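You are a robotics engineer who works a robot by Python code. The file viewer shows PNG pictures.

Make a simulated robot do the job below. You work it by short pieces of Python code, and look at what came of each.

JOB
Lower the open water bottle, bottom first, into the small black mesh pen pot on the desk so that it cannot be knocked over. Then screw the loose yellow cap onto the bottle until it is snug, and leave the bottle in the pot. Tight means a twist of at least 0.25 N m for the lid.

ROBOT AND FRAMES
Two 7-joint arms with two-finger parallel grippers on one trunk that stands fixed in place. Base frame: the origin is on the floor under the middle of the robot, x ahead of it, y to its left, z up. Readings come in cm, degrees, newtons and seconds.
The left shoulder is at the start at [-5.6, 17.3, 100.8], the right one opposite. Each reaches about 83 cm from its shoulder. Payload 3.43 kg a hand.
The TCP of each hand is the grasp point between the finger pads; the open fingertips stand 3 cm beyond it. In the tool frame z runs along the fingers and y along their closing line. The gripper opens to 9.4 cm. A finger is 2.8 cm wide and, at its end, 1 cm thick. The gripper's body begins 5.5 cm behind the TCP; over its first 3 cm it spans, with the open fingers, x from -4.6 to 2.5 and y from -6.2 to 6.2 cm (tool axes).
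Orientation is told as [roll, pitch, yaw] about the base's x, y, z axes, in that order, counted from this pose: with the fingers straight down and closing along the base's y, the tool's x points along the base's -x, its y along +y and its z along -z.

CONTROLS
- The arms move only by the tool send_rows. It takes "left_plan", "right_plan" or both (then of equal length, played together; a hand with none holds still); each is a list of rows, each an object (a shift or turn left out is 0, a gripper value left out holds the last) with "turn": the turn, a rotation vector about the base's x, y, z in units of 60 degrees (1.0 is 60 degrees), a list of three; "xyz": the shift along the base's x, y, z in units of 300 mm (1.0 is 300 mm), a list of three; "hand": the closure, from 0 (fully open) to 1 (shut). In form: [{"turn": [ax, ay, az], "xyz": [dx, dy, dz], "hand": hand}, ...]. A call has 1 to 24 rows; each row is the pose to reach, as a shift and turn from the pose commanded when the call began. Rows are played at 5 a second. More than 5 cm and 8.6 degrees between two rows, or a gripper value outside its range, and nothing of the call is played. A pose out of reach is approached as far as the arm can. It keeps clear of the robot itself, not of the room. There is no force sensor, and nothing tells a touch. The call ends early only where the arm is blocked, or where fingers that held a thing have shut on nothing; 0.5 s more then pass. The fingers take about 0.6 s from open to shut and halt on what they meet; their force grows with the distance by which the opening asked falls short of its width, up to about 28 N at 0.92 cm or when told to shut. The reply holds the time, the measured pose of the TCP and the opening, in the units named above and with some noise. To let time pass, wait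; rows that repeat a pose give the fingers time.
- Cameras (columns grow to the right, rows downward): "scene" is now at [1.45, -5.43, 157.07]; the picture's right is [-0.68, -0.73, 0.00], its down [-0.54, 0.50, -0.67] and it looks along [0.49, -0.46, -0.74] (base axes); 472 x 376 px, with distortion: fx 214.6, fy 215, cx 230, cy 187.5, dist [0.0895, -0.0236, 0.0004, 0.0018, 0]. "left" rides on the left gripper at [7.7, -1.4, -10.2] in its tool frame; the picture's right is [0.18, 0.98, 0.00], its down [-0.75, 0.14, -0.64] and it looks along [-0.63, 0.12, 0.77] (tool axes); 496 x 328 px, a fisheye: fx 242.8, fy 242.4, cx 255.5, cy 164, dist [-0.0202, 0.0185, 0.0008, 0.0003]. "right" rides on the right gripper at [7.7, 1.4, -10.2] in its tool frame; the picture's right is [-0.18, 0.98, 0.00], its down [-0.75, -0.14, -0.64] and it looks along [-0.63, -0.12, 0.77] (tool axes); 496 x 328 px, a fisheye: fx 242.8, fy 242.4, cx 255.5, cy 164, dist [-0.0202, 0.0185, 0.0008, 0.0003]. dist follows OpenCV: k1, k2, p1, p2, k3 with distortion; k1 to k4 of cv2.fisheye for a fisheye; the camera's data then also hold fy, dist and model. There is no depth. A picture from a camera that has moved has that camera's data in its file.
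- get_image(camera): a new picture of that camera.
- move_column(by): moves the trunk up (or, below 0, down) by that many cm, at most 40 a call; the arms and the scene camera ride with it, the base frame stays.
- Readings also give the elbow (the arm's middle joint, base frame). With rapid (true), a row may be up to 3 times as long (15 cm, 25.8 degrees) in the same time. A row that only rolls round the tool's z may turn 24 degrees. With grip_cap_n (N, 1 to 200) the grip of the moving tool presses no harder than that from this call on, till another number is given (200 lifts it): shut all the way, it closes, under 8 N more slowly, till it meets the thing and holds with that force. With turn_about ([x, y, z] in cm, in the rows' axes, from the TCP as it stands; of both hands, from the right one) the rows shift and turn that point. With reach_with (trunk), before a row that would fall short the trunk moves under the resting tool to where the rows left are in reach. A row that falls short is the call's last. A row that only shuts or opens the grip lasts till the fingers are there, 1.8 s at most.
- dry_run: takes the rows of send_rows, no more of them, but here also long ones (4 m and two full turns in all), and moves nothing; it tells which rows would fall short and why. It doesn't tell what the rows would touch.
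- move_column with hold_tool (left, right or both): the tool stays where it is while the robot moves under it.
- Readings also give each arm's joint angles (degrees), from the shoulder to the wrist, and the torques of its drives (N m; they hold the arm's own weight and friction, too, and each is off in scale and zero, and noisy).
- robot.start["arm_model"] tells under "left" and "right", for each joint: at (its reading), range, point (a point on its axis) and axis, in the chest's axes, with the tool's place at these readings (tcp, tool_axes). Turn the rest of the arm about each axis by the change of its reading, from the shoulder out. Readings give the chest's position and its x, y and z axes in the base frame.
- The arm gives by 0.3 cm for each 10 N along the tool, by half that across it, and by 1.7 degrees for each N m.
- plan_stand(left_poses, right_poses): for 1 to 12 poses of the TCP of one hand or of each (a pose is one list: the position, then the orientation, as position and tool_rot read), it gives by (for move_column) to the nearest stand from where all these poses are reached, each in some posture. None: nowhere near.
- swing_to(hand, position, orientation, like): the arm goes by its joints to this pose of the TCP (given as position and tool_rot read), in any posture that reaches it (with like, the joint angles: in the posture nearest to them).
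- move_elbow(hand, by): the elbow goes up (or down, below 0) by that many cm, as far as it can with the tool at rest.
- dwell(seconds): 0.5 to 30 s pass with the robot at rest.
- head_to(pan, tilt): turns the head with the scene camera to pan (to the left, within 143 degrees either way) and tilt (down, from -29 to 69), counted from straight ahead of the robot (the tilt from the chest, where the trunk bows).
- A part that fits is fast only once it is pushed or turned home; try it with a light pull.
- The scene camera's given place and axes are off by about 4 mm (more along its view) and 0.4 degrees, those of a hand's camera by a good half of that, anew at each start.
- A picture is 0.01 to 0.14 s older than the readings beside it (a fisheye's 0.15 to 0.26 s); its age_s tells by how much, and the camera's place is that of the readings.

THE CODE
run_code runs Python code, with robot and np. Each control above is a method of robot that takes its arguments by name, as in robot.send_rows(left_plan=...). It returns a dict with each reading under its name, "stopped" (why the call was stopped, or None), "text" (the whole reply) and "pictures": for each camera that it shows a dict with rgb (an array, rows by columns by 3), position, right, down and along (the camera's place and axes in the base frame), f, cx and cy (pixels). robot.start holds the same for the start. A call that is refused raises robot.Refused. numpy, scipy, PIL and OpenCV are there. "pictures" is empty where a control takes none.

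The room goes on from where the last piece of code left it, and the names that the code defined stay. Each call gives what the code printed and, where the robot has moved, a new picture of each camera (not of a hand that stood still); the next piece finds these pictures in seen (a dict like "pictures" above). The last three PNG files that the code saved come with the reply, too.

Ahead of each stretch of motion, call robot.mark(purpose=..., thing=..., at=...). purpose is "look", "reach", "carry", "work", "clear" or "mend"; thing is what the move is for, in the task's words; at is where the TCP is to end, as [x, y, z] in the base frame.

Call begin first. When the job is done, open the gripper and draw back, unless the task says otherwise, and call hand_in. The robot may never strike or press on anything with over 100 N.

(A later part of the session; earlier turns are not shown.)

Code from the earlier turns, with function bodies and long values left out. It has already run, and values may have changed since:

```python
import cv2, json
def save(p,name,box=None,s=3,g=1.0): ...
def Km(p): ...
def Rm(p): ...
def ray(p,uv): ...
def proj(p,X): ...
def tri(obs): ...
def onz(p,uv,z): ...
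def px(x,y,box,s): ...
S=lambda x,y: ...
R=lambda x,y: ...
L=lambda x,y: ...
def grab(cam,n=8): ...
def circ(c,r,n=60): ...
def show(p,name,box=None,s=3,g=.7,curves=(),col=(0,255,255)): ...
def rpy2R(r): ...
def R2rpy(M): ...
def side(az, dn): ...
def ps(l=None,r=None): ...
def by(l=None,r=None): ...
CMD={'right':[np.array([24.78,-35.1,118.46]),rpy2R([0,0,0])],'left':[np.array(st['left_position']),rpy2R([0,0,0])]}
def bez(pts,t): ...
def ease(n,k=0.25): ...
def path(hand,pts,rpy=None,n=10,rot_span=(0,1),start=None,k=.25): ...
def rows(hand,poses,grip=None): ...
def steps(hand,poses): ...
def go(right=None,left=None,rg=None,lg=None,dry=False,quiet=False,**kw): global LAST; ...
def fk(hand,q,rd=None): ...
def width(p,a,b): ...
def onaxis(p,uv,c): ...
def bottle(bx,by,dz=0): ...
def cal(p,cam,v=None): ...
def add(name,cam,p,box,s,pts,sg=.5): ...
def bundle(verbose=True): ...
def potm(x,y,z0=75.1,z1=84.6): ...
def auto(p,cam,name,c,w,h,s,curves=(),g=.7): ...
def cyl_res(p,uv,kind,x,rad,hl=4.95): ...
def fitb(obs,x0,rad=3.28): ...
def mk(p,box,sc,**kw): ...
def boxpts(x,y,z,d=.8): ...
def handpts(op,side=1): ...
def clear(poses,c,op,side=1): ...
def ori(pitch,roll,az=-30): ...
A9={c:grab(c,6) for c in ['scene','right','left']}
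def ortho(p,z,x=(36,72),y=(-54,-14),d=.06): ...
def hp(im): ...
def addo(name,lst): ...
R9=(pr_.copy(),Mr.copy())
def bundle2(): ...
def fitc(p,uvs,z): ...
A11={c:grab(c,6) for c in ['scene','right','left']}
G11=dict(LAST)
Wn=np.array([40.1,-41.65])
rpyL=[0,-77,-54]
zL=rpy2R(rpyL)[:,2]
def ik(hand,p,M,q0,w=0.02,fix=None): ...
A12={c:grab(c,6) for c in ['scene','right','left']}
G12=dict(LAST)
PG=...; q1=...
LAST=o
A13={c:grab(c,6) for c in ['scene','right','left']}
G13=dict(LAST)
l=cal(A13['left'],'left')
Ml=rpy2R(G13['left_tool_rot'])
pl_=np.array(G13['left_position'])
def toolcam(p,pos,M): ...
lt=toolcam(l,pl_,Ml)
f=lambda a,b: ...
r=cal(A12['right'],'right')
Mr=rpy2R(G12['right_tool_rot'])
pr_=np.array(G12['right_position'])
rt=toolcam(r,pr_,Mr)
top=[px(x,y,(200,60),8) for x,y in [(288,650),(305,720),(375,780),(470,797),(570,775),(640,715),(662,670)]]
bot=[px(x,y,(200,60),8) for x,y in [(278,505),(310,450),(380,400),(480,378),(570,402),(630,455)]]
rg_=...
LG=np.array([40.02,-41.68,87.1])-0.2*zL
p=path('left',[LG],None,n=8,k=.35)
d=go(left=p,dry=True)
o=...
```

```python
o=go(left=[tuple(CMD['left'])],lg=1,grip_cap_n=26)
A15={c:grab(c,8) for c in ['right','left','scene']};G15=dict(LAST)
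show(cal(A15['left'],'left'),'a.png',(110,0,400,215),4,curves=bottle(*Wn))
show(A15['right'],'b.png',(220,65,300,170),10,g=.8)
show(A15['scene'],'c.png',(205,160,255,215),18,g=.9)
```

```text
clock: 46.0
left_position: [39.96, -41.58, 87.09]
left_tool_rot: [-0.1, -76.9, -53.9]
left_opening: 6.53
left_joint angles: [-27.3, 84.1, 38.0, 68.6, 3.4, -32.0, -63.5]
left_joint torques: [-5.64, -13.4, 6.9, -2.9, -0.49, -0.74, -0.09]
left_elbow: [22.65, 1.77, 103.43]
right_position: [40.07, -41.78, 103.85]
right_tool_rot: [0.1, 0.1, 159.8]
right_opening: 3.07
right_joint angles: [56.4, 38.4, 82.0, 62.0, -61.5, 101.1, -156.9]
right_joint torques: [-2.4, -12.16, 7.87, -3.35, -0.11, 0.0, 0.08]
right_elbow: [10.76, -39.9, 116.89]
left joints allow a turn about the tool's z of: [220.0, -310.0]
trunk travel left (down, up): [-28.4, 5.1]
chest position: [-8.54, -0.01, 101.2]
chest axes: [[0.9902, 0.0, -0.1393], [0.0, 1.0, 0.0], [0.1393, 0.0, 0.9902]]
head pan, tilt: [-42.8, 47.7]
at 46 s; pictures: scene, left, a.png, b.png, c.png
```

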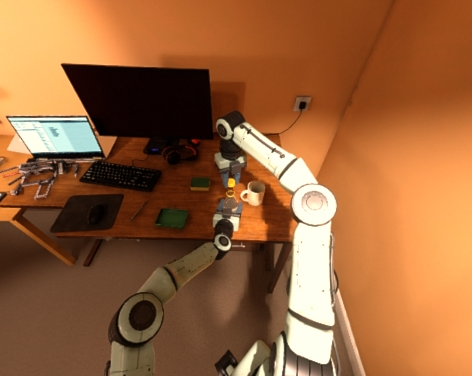

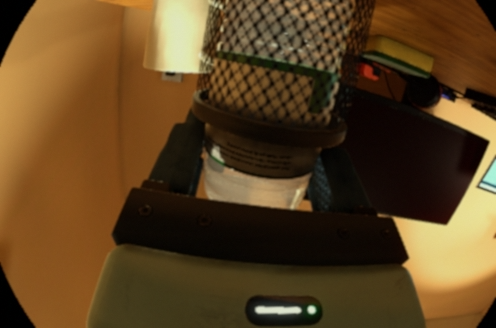

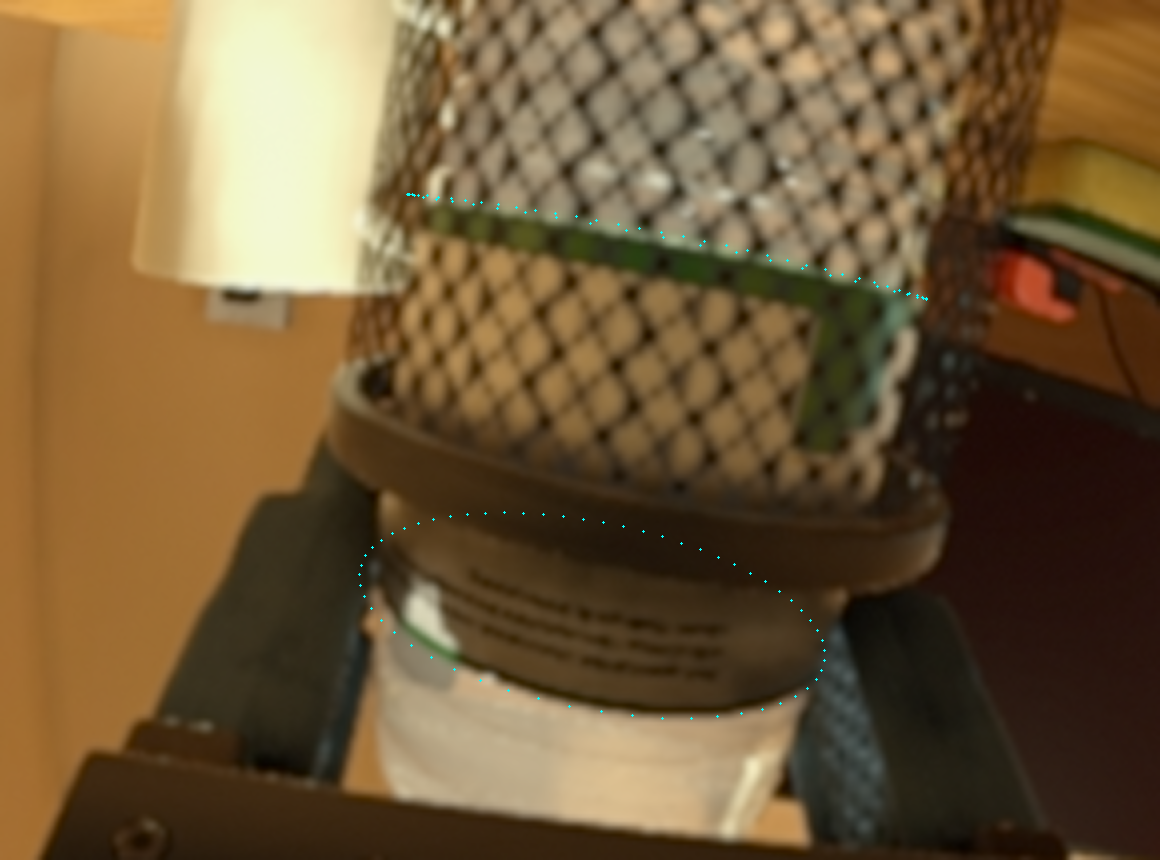

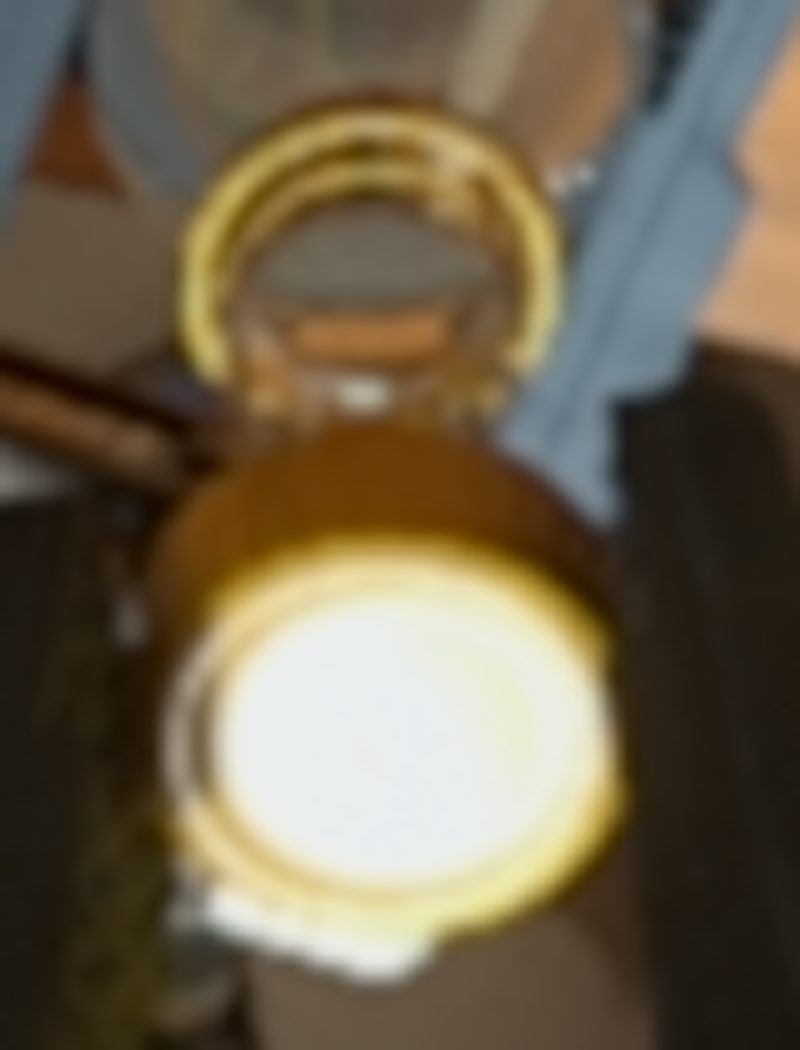

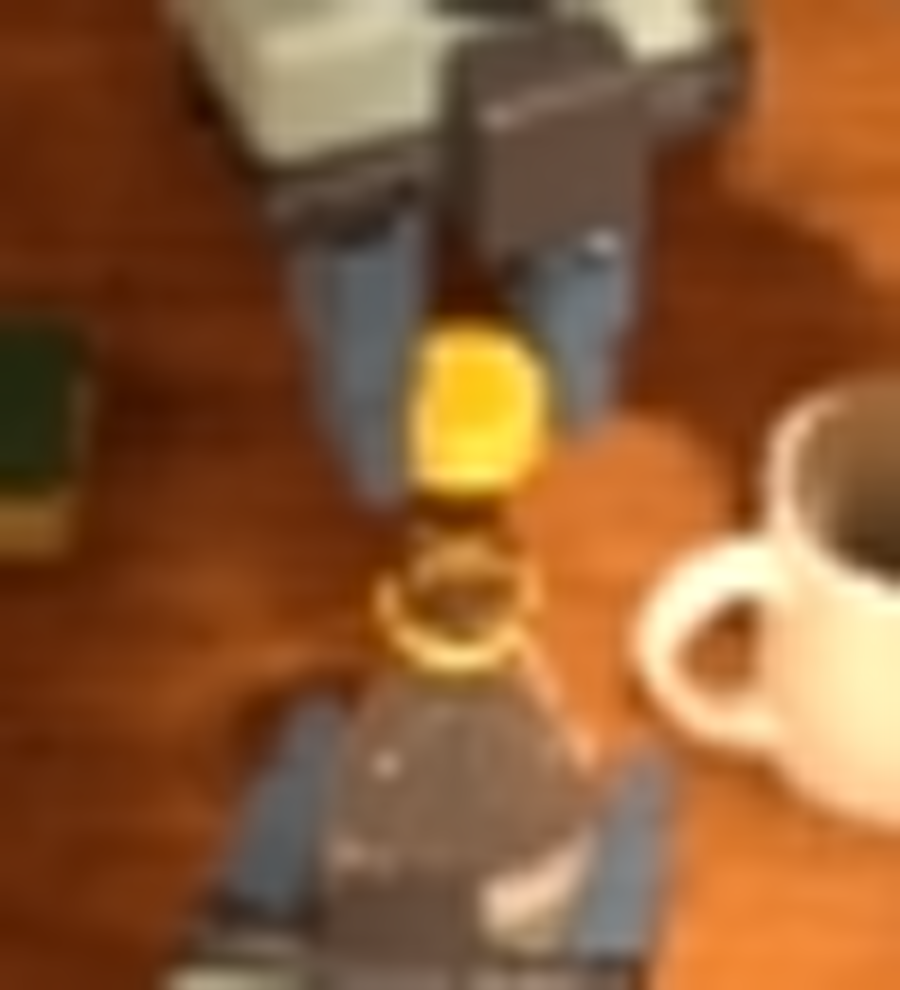

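```python
r=cal(A15['right'],'right');s=cal(A15['scene'],'scene')
# camera in tool axes, from the many pictures of a standing hand
print(toolcam(A15['right'],np.array(G15['right_position']),rpy2R(G15['right_tool_rot']))['position'],toolcam(A9['right'],*R9)['position'],toolcam(A11['right'],np.array(G11['right_position']),rpy2R(G11['right_tool_rot']))['position'])
Mr=rpy2R(G15['right_tool_rot']);pr_=np.array(G15['right_position']);rt=toolcam(r,pr_,Mr)
b=(220,65)
rg_=[px(x,y,b,10) for x,y in [(176,300),(192,365),(190,225),(255,140),(370,100),(470,120),(540,195),(565,285),(552,355)]]
bot=[px(x,y,b,10) for x,y in [(145,580),(190,505),(260,450),(400,420),(500,445),(560,480),(610,535)]]
top=[px(x,y,b,10) for x,y in [(158,740),(172,830),(500,917),(580,865),(628,795),(440,940)]]
print('ring',[fitc(r,rg_,z) for z in (95.1,95.3,95.5)]);print('ring tool',[fitc(rt,rg_,103.85-z) for z in (95.1,95.3,95.5)])
for z in (3.1,3.2,3.3): print(z,fitc(rt,bot,z),fitc(rt,top,z-1.05))
print('tips',onz(rt,px(612,402,b,10),3),onz(rt,px(216,436,(200,60),8),3))
print('scene ring',onz(s,px(458,603,(205,160),18),95.3),'cap',onz(s,px(474,405,(205,160),18),101.25))
print('tri ring',tri([(s,px(458,603,(205,160),18)),(r,proj(r,[*fitc(r,rg_,95.3)[:2],95.3])[0])]))
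cc=fitc(rt,bot,3.2);Cc=pr_+Mr@np.array([cc[0],cc[1],2.6]);print(Cc,'tri cap',tri([(s,px(474,405,(205,160),18)),(r,proj(r,Cc)[0])]))
```

```text
[  7.51   1.38 -10.16] [  7.58   1.28 -10.23] [  7.74   1.6  -10.23]
ring [array([ 39.92, -41.76,   1.66]), array([ 40.  , -41.8 ,   1.64]), array([ 40.07, -41.84,   1.63])]
ring tool [array([-0.16,  0.01,  1.66]), array([-0.08,  0.03,  1.64]), array([0.01, 0.04, 1.63])]
3.1 [-0.25  0.07  1.61] [-0.42  0.07  1.47]
3.2 [-0.31  0.06  1.63] [-0.48  0.06  1.48]
3.3 [-0.37  0.05  1.64] [-0.55  0.04  1.49]
tips [1.27 1.73 3.  ] [ 1.26 -1.65  3.  ]
scene ring [ 40.  -41.4  95.3] cap [ 39.83 -41.64 101.25]
tri ring (array([ 40.03, -41.64,  95.11]), [array([ 0.4, -0. ]), array([-1.8, -0.3])])
[ 39.76 -41.73 101.25] tri cap (array([ 39.8 , -41.69, 101.25]), [array([ 0.1, -0. ]), array([-0.9, -0.1])])
at 46 s; pictures: none, as the robot has not moved
```

```python
AX=np.array([40.02,-41.56]);ECC=-0.26
def cappose(z,yaw,ax=None):
    M=rpy2R([0,0,yaw]);a=AX if ax is None else ax
    return (np.array([a[0],a[1],z])-ECC*M[:,0],M)
robot.mark(purpose='carry',thing='yellow cap',at=[float(v) for v in cappose(99.0,166)[0]])
p=path('right',[cappose(100.5,166)[0]],[0,0,166],n=5,k=.4)
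o=go(right=p,quiet=True)
def rep(o): print(o['clock'],o['right_position'],o['right_tool_rot'],o['right_opening'],o['right_joint torques'],'j7',o['right_joint angles'][6],'| L',o['left_position'],o['left_tool_rot'],o['left_opening'])
rep(o);print(CMD['right'][0])
A16={c:grab(c,8) for c in ['right','scene']};G16=dict(LAST)
show(A16['right'],'b.png',(220,75,300,170),11,g=.7)
show(A16['scene'],'c.png',(205,165,255,215),18,g=.9)
```

```text
47.4 [40.3, -41.62, 100.49] [0.0, 0.0, 165.9] 3.07 [-1.71, -11.87, 8.29, -3.0, -0.15, -0.07, 0.05] j7 -160.4 | L [39.96, -41.58, 87.09] [-0.1, -77.0, -54.0] 6.53
[ 40.27 -41.62 100.5 ]
at 47 s; pictures: scene, right, b.png, c.png
```

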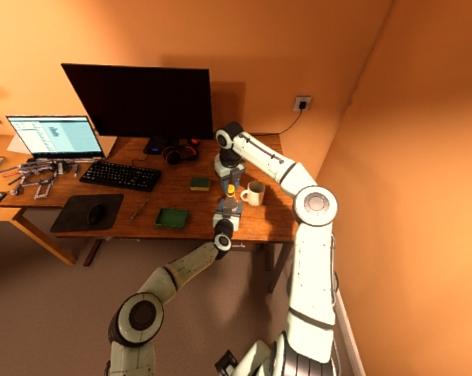

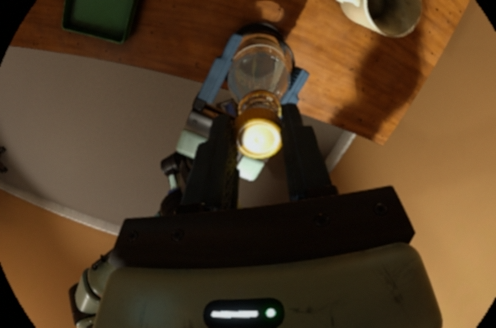

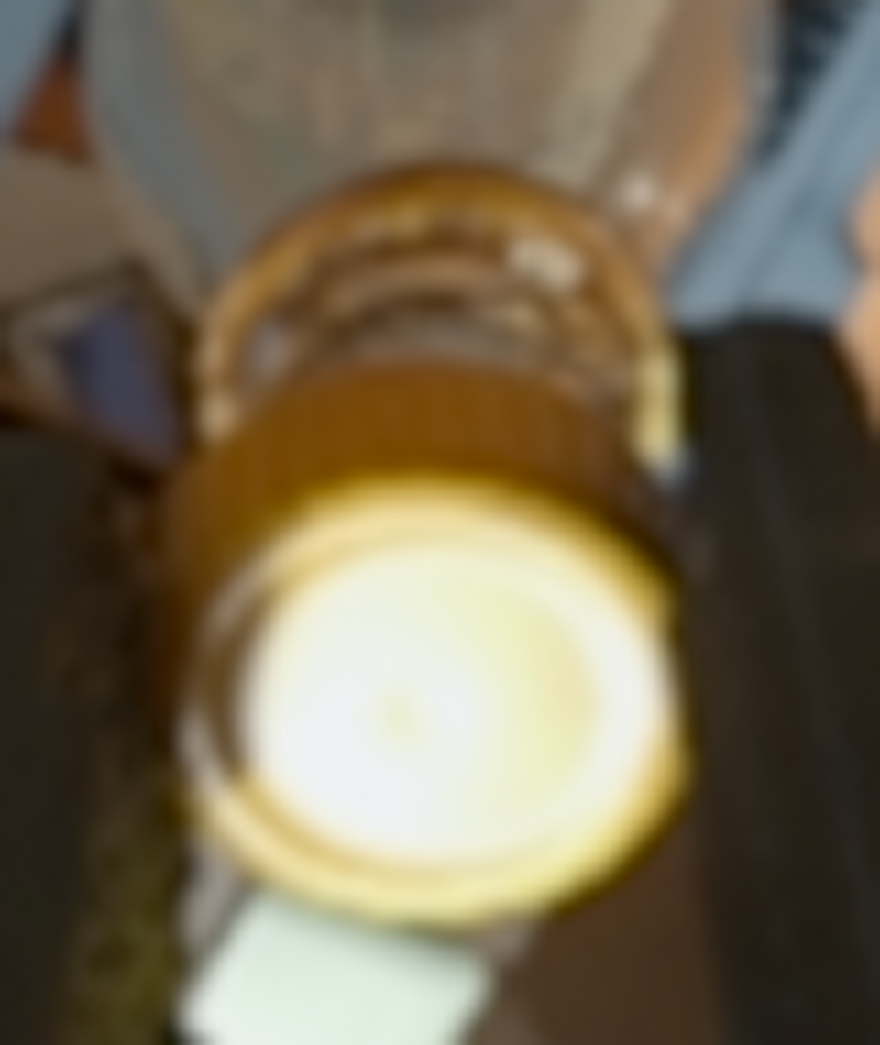

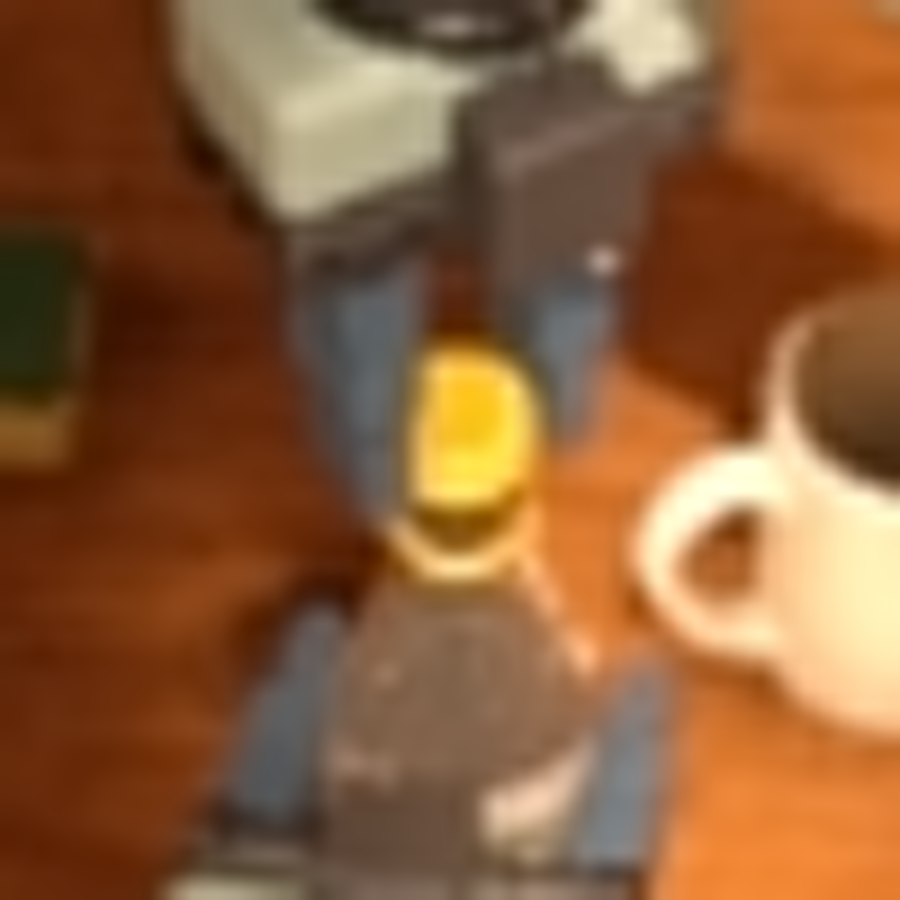

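```python
b=(220,75)
rg2=[px(x,y,b,11) for x,y in [(192,400),(200,320),(260,235),(350,180),(450,163),(550,185),(630,250),(678,350),(680,440)]]
for z in (95.0,95.15,95.3,95.5): print(z,fitc(rt,rg2,100.49-z),fitc(rt,rg_,103.85-z))
bot2=[px(x,y,b,11) for x,y in [(160,510),(230,425),(320,375),(440,350),(550,378),(625,435)]]
print(fitc(rt,bot2,3.2))
s=cal(A16['scene'],'scene');print(onz(s,px(458,513,(205,165),18),95.2),onz(s,px(468,418,(205,165),18),100.49-3.2+1.1))
```

```text
95.0 [-0.14  0.2   1.63] [-0.2   0.01  1.67]
95.15 [-0.06  0.21  1.62] [-0.14  0.02  1.66]
95.3 [0.01 0.22 1.6 ] [-0.08  0.03  1.64]
95.5 [0.12 0.23 1.58] [0.01 0.04 1.63]
[-0.31  0.03  1.62]
[ 40.04 -41.43  95.2 ] [ 39.77 -41.44  98.39]
at 47 s; pictures: none, as the robot has not moved
```

```python
AX=AX+[0.18,-0.18]
p=[cappose(z,166) for z in (100.3,100.0,99.65,99.35,99.1)]
o=go(right=p,quiet=True);rep(o);print(CMD['right'][0])
A17={c:grab(c,8) for c in ['right','scene']};G17=dict(LAST)
show(A17['right'],'b.png',(220,75,300,170),11,g=.7)
show(A17['scene'],'c.png',(205,165,255,215),18,g=.9)
```

```text
48.7 [40.36, -41.67, 99.59] [0.1, 0.1, 165.9] 3.07 [-1.79, -7.62, 4.02, -2.0, 0.11, -0.13, 0.04] j7 -160.3 | L [39.94, -41.63, 87.07] [0.2, -77.2, -54.2] 6.53
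[ 40.45 -41.8   99.1 ]
at 49 s; pictures: scene, right, b.png, c.png
```

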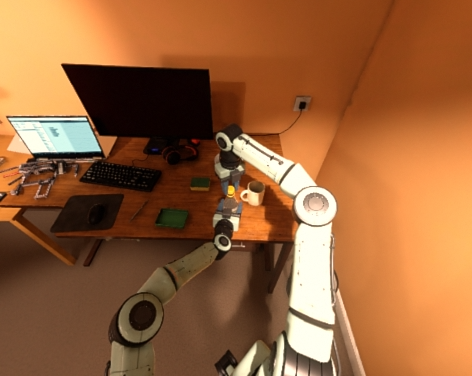

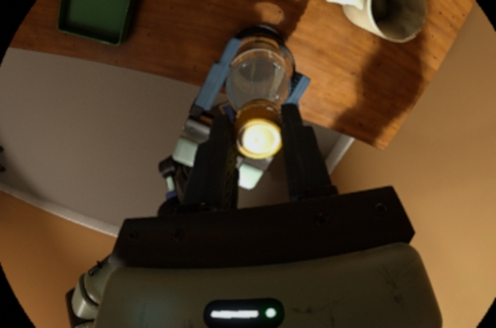

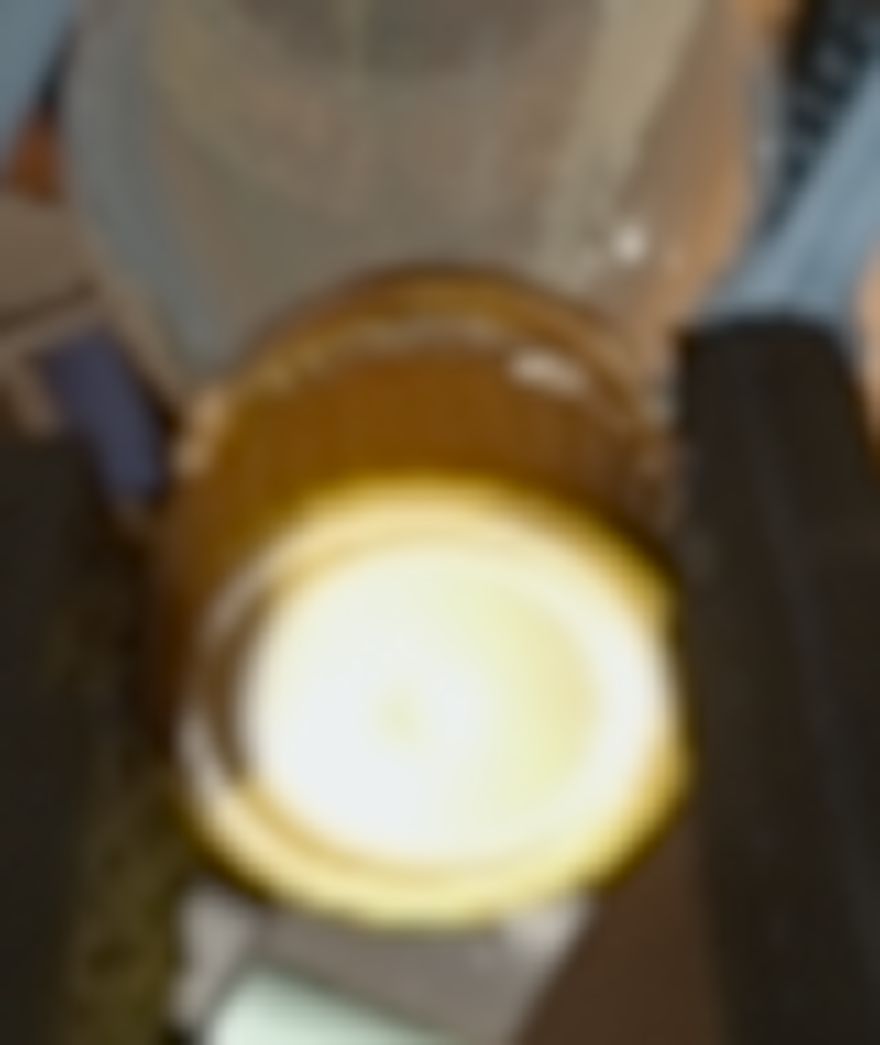

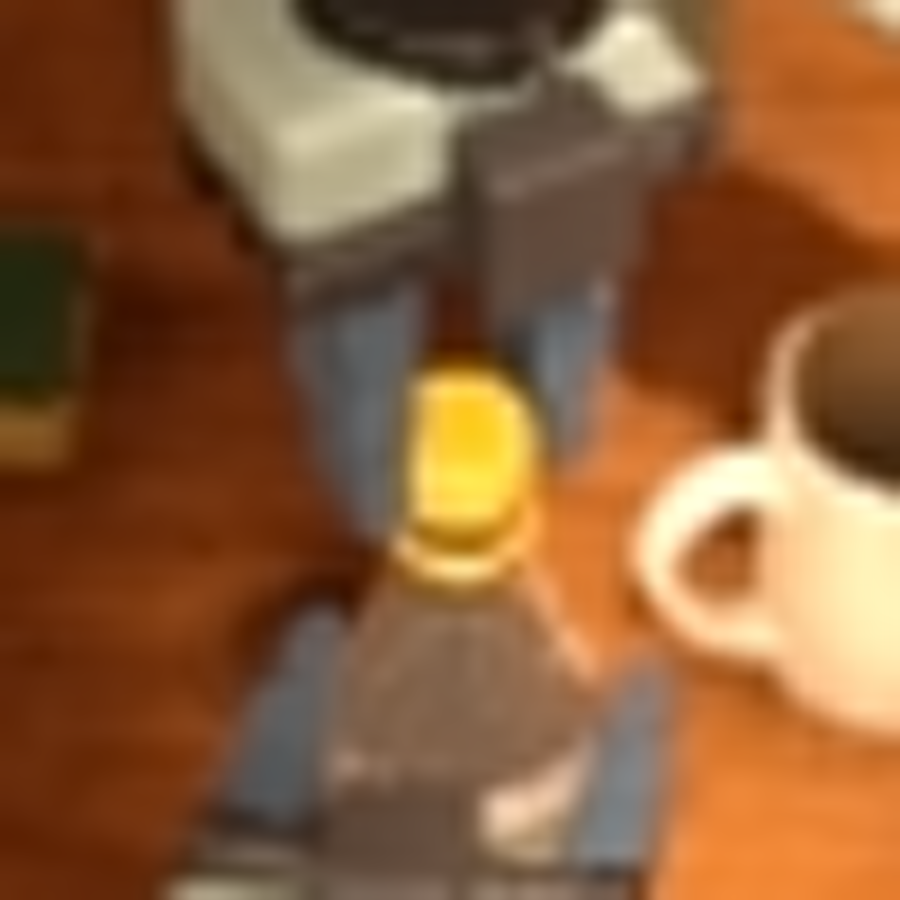

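```python
rg3=[px(x,y,b,11) for x,y in [(168,470),(195,395),(250,325),(340,278),(440,262),(540,283),(620,345),(672,430),(682,500)]]
for z in (94.8,95.0,95.15,95.3): print(z,fitc(rt,rg3,99.59-z),fitc(rt,rg2,100.49-z),fitc(rt,rg_,103.85-z))
def flow(a,b_,box):
    g=lambda p:cv2.cvtColor(p['rgb'].astype(np.float32),cv2.COLOR_RGB2GRAY)
    ga,gb=g(a),g(b_);T=ga[box[1]:box[3],box[0]:box[2]]
    w=np.array([[1,0,box[0]],[0,1,box[1]]],np.float32)
    cc,w=cv2.findTransformECC(T,gb,w,cv2.MOTION_TRANSLATION,(3,200,1e-6),None,1);return w[:,2]-box[:2],round(cc,3)
print('scene gripper shift',flow(A16['scene'],A17['scene'],(216,166,244,184)),'bottle',flow(A16['scene'],A17['scene'],(224,199,238,212)))
s=cal(A17['scene'],'scene');print(proj(s,[[40.3,-41.6,108],[40.3,-41.6,107],[41,-42.3,108]]))
print(flow(A15['scene'],A16['scene'],(216,160,244,178)))
show(A17['right'],'a.png',(225,85,295,135),16,g=.5)
```

```text
94.8 [-0.51  0.04  1.65] [-0.24  0.18  1.65] [-0.29 -0.01  1.69]
95.0 [-0.4   0.06  1.63] [-0.14  0.2   1.63] [-0.2   0.01  1.67]
95.15 [-0.31  0.07  1.61] [-0.06  0.21  1.62] [-0.14  0.02  1.66]
95.3 [-0.23  0.08  1.6 ] [0.01 0.22 1.6 ] [-0.08  0.03  1.64]
scene gripper shift (array([-0.06,  1.52]), 0.981) bottle (array([-0.14,  0.13]), 0.99)
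[[229.96 167.25]
 [229.95 169.45]
 [230.08 165.25]]
Traceback (most recent call last):
  File "code43", line 11, in <module>
    print(flow(A15['scene'],A16['scene'],(216,160,244,178)))
          ~~~~^^^^^^^^^^^^^^^^^^^^^^^^^^^^^^^^^^^^^^^^^^^^^
  File "code43", line 8, in flow
    cc,w=cv2.findTransformECC(T,gb,w,cv2.MOTION_TRANSLATION,(3,200,1e-6),None,1);return w[:,2]-box[:2],round(cc,3)
         ~~~~~~~~~~~~~~~~~~~~^^^^^^^^^^^^^^^^^^^^^^^^^^^^^^^^^^^^^^^^^^^^^^^^^^^
cv2.error: OpenCV(4.12.0) /io/opencv/modules/video/src/ecc.cpp:589: error: (-7:Iterations do not converge) The algorithm stopped before its convergence. The correlation is going to be minimized. Images may be uncorrelated or non-overlapped in function 'findTransformECC'
at 49 s; pictures: none, as the robot has not moved
```

```python
ECC=-0.29;AX=np.array([40.15,-41.70])
robot.mark(purpose='work',thing='yellow cap',at=[40.15,-41.7,99.0])
YAW=166;Z=99.3
def turn(deg,step=12,pitch=.3,z=None):
    global YAW,Z
    if z is not None: Z=z
    n=int(np.ceil(abs(deg)/step));p=[cappose(Z-pitch*deg/360*(i+1)/n,YAW-deg*(i+1)/n) for i in range(n)]
    o=go(right=p,quiet=True);YAW-=deg;Z-=pitch*deg/360;rep(o);print('cmd',CMD['right'][0],YAW);return o
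try: o=turn(120)
except robot.Refused as e:
    print(e);o=turn(120,8.4)
A18={c:grab(c,6) for c in ['right','scene','left']};G18=dict(LAST)
show(A18['right'],'b.png',(220,75,300,170),11,g=.6)
show(A18['scene'],'c.png',(205,165,255,215),18,g=.9)
show(A18['left'],'a.png',(110,0,400,215),4)
```

```text
51.3 [40.05, -41.86, 99.16] [0.2, 0.0, 46.1] 3.07 [-2.58, -11.85, 6.99, -4.45, -0.14, 0.07, 0.15] j7 -45.6 | L [39.96, -41.67, 87.07] [-0.2, -77.0, -54.1] 6.52
cmd [ 39.95 -41.91  99.2 ] 46
at 51 s; pictures: scene, right, b.png, c.png, a.png
```

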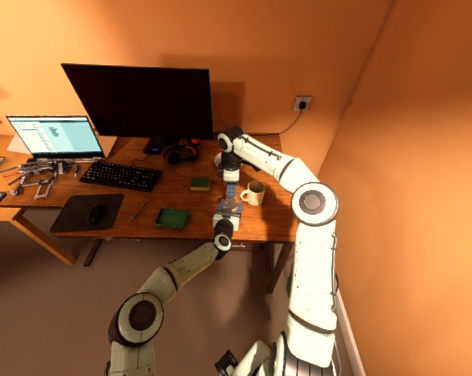

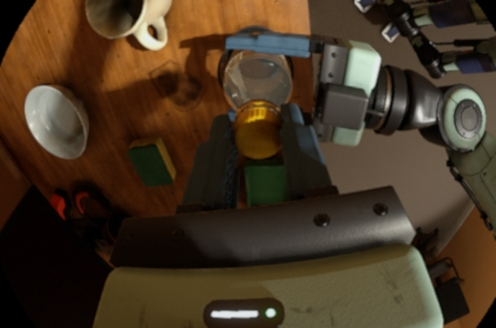

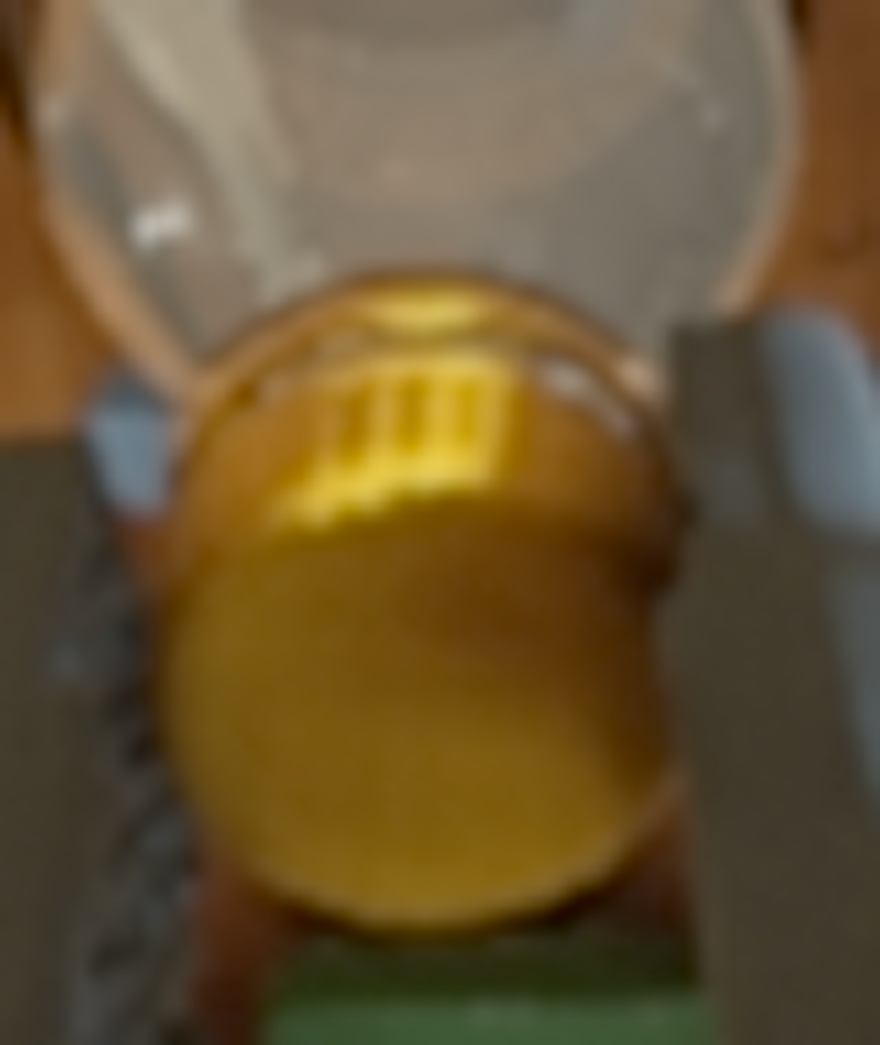

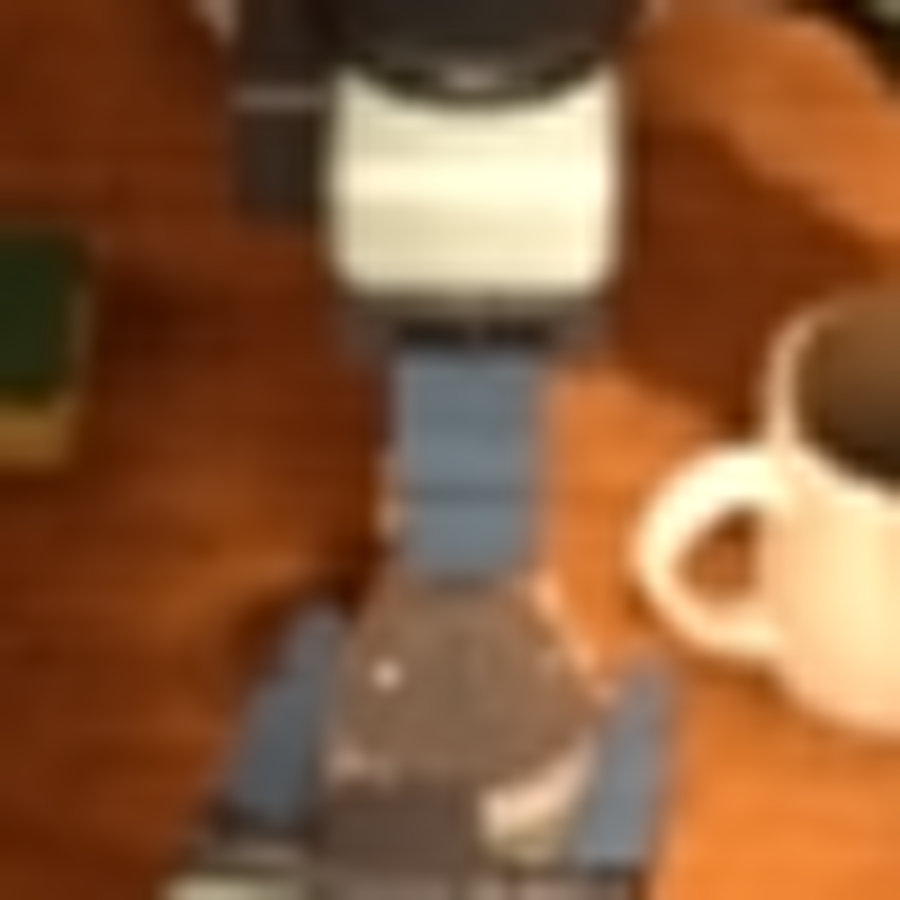

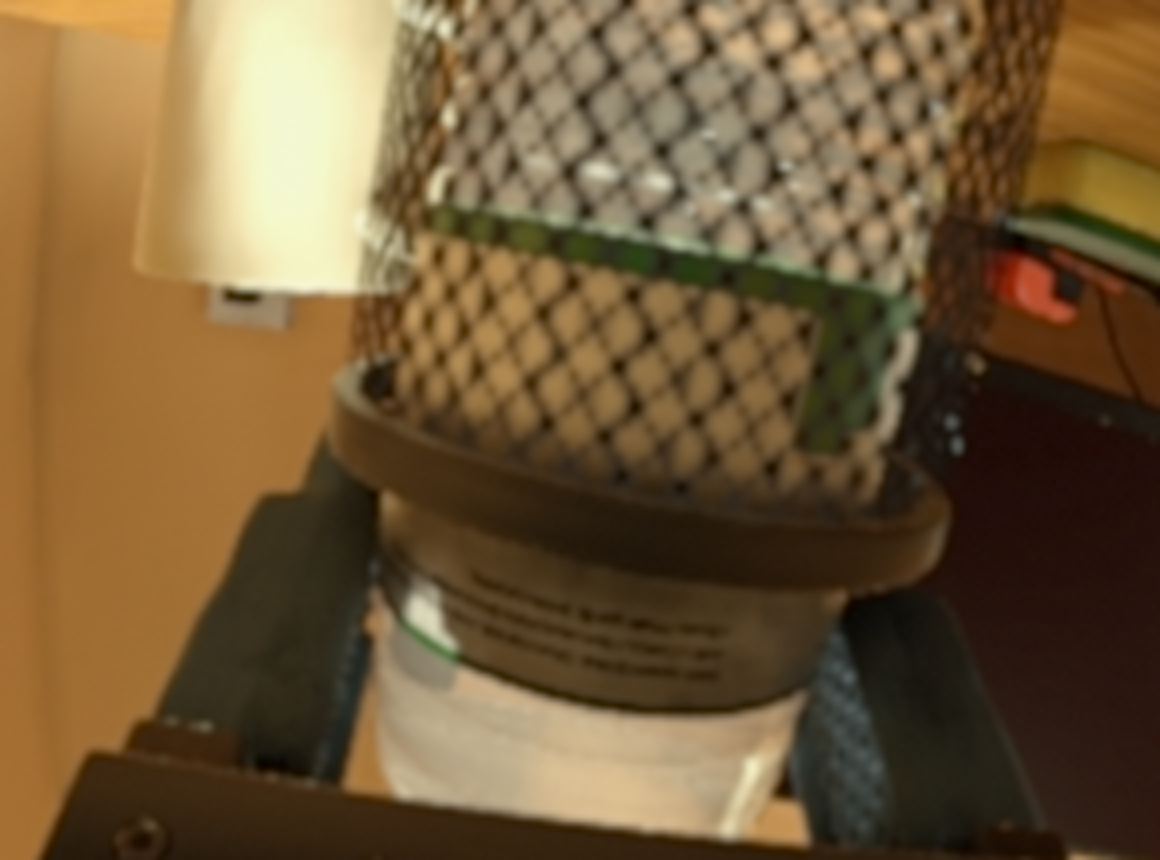

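```python
def tq(n=6):
    v=[]
    for i in range(n):
        g=robot.get_image(camera='scene')
        if 'right_joint torques' in g: v.append(g['right_joint torques'])
    return np.mean(v,0) if v else None
print(tq())
o=turn(108,pitch=.4,z=99.08);print(tq())
A19={c:grab(c,6) for c in ['right','scene','left']};G19=dict(LAST)
show(A19['right'],'b.png',(220,75,300,170),11,g=.6)
show(A19['scene'],'c.png',(205,165,255,215),18,g=.9)
```

```text
None
53.6 [39.95, -41.56, 98.98] [0.0, -0.2, -62.0] 3.07 [-3.33, -11.79, 7.08, -3.92, 0.79, 0.04, 0.12] j7 58.3 | L [39.9, -41.41, 86.94] [-0.8, -77.4, -53.4] 6.53
cmd [ 40.01 -41.44  98.96] -62
None
at 54 s; pictures: scene, right, b.png, c.png
```

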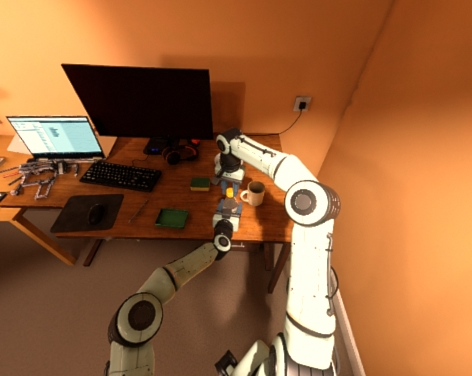

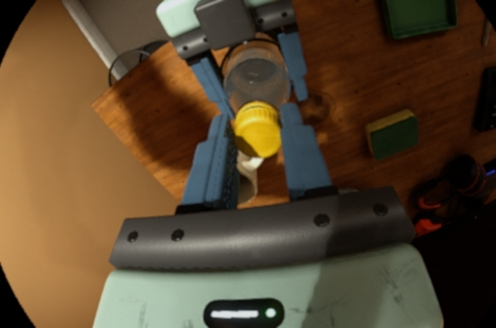

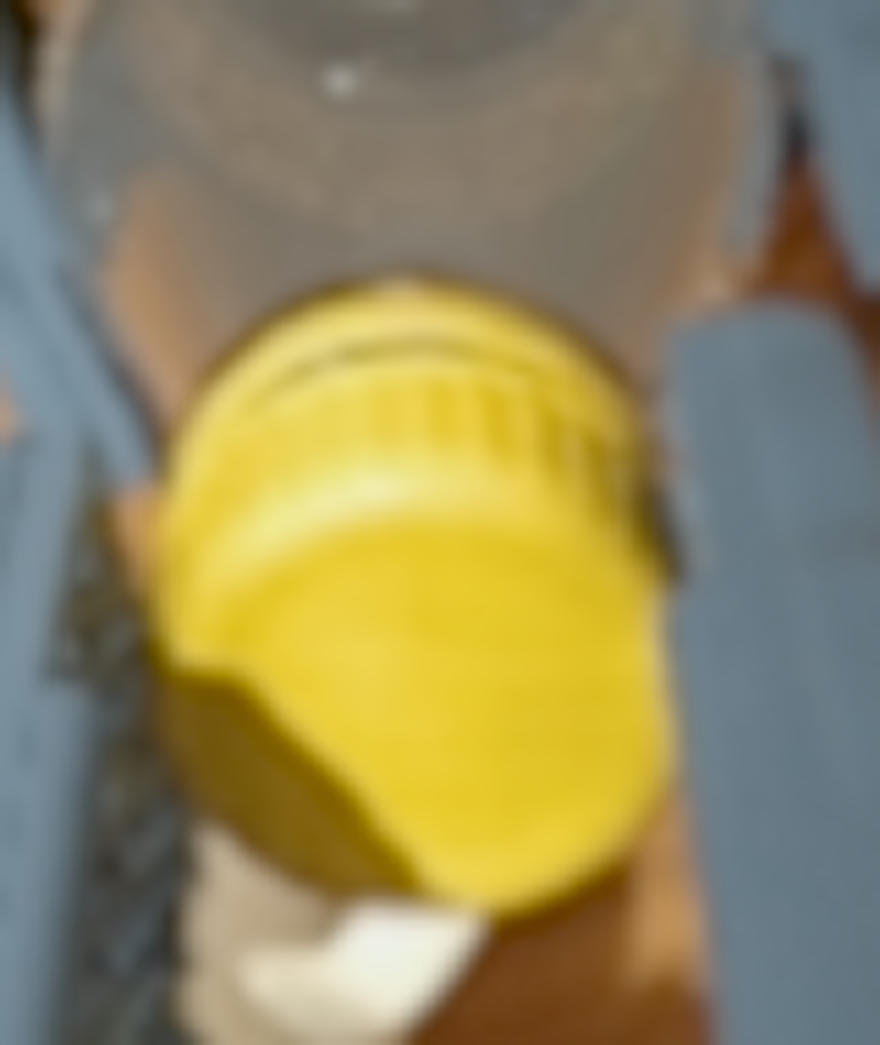

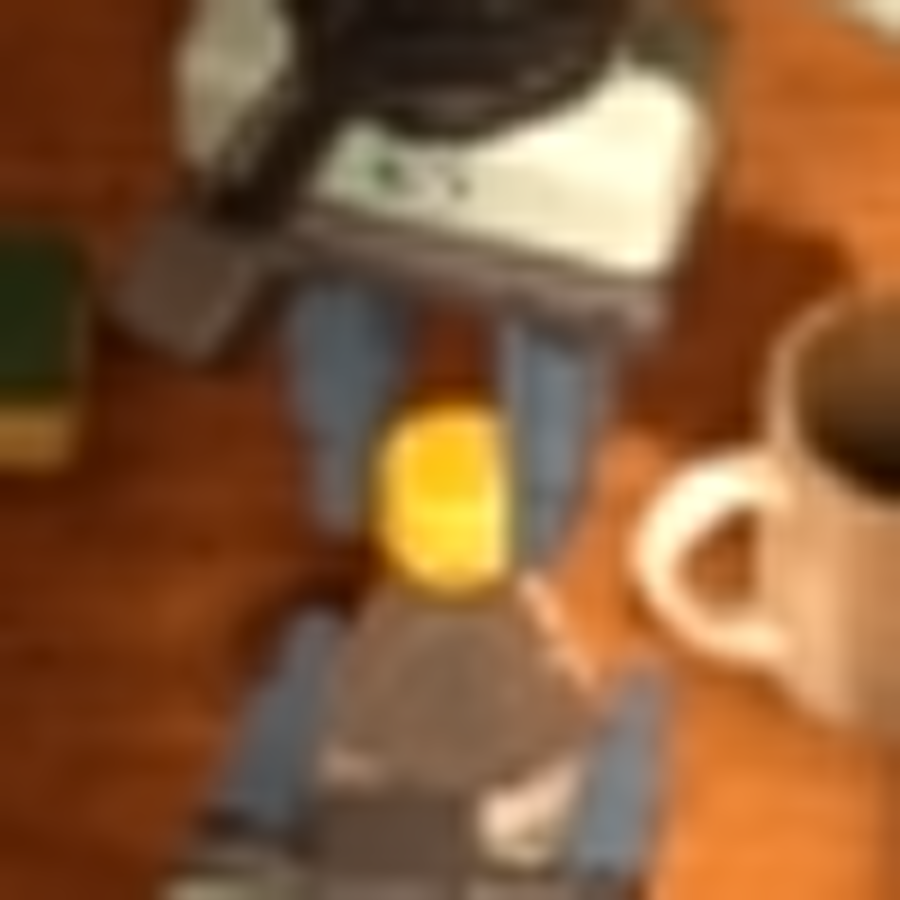

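```python
AX=AX+[-0.02,-0.06]
for d in (48,32,28):
    o=turn(d,pitch=.35)
    if o['right_joint torques'][6]>.3 or o['stopped']: break
print(o['text'])
A20={c:grab(c,6) for c in ['right','scene','left']};G20=dict(LAST)
show(A20['right'],'b.png',(220,75,300,170),11,g=.6)
show(A20['scene'],'c.png',(205,165,255,215),18,g=.9)
show(A20['left'],'a.png',(110,0,400,215),4)
```

```text
55.0 [40.17, -41.48, 98.95] [0.1, -0.3, -110.0] 3.07 [-3.85, -11.66, 6.71, -4.77, 0.77, -0.11, 0.16] j7 103.7 | L [39.94, -41.42, 86.95] [-1.2, -77.1, -53.0] 6.53
cmd [ 40.23 -41.49  98.91] -110
56.1 [40.21, -41.49, 98.8] [-0.2, -0.1, -142.0] 3.07 [-3.14, -12.1, 5.57, -5.36, 0.19, -0.37, 0.13] j7 133.6 | L [40.08, -41.63, 87.12] [-0.9, -76.9, -53.4] 6.52
cmd [ 40.36 -41.58  98.88] -142
57.2 [40.3, -41.61, 98.79] [0.1, -0.3, -169.9] 3.07 [-3.35, -11.84, 5.56, -5.99, 0.12, -0.56, 0.16] j7 160.8 | L [40.12, -41.63, 87.13] [-1.8, -76.8, -52.4] 6.52
cmd [ 40.42 -41.71  98.85] -170
clock: 57.2
left_position: [40.12, -41.63, 87.13]
left_tool_rot: [-1.8, -76.8, -52.4]
left_opening: 6.52
left_joint angles: [-27.3, 84.0, 38.0, 68.4, 3.8, -31.5, -63.4]
left_joint torques: [-7.95, -12.89, 7.77, -1.34, -0.72, -0.06, -0.28]
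left_elbow: [22.86, 1.97, 103.18]
right_position: [40.3, -41.61, 98.79]
right_tool_rot: [0.1, -0.3, -169.9]
right_opening: 3.07
right_joint angles: [38.6, 24.6, 31.6, 68.4, -31.3, 79.4, 160.8]
right_joint torques: [-3.35, -11.84, 5.56, -5.99, 0.12, -0.56, 0.16]
right_elbow: [11.02, -35.26, 122.17]
right joints allow a turn about the tool's z of: [10.0, -350.0]
trunk travel left (down, up): [-28.4, 5.1]
chest position: [-8.53, 0.03, 101.11]
chest axes: [[0.9902, 0.0, -0.1396], [0.0, 1.0, 0.0], [0.1396, 0.0, 0.9902]]
head pan, tilt: [-42.8, 47.7]
at 57 s; pictures: scene, right, b.png, c.png, a.png
```

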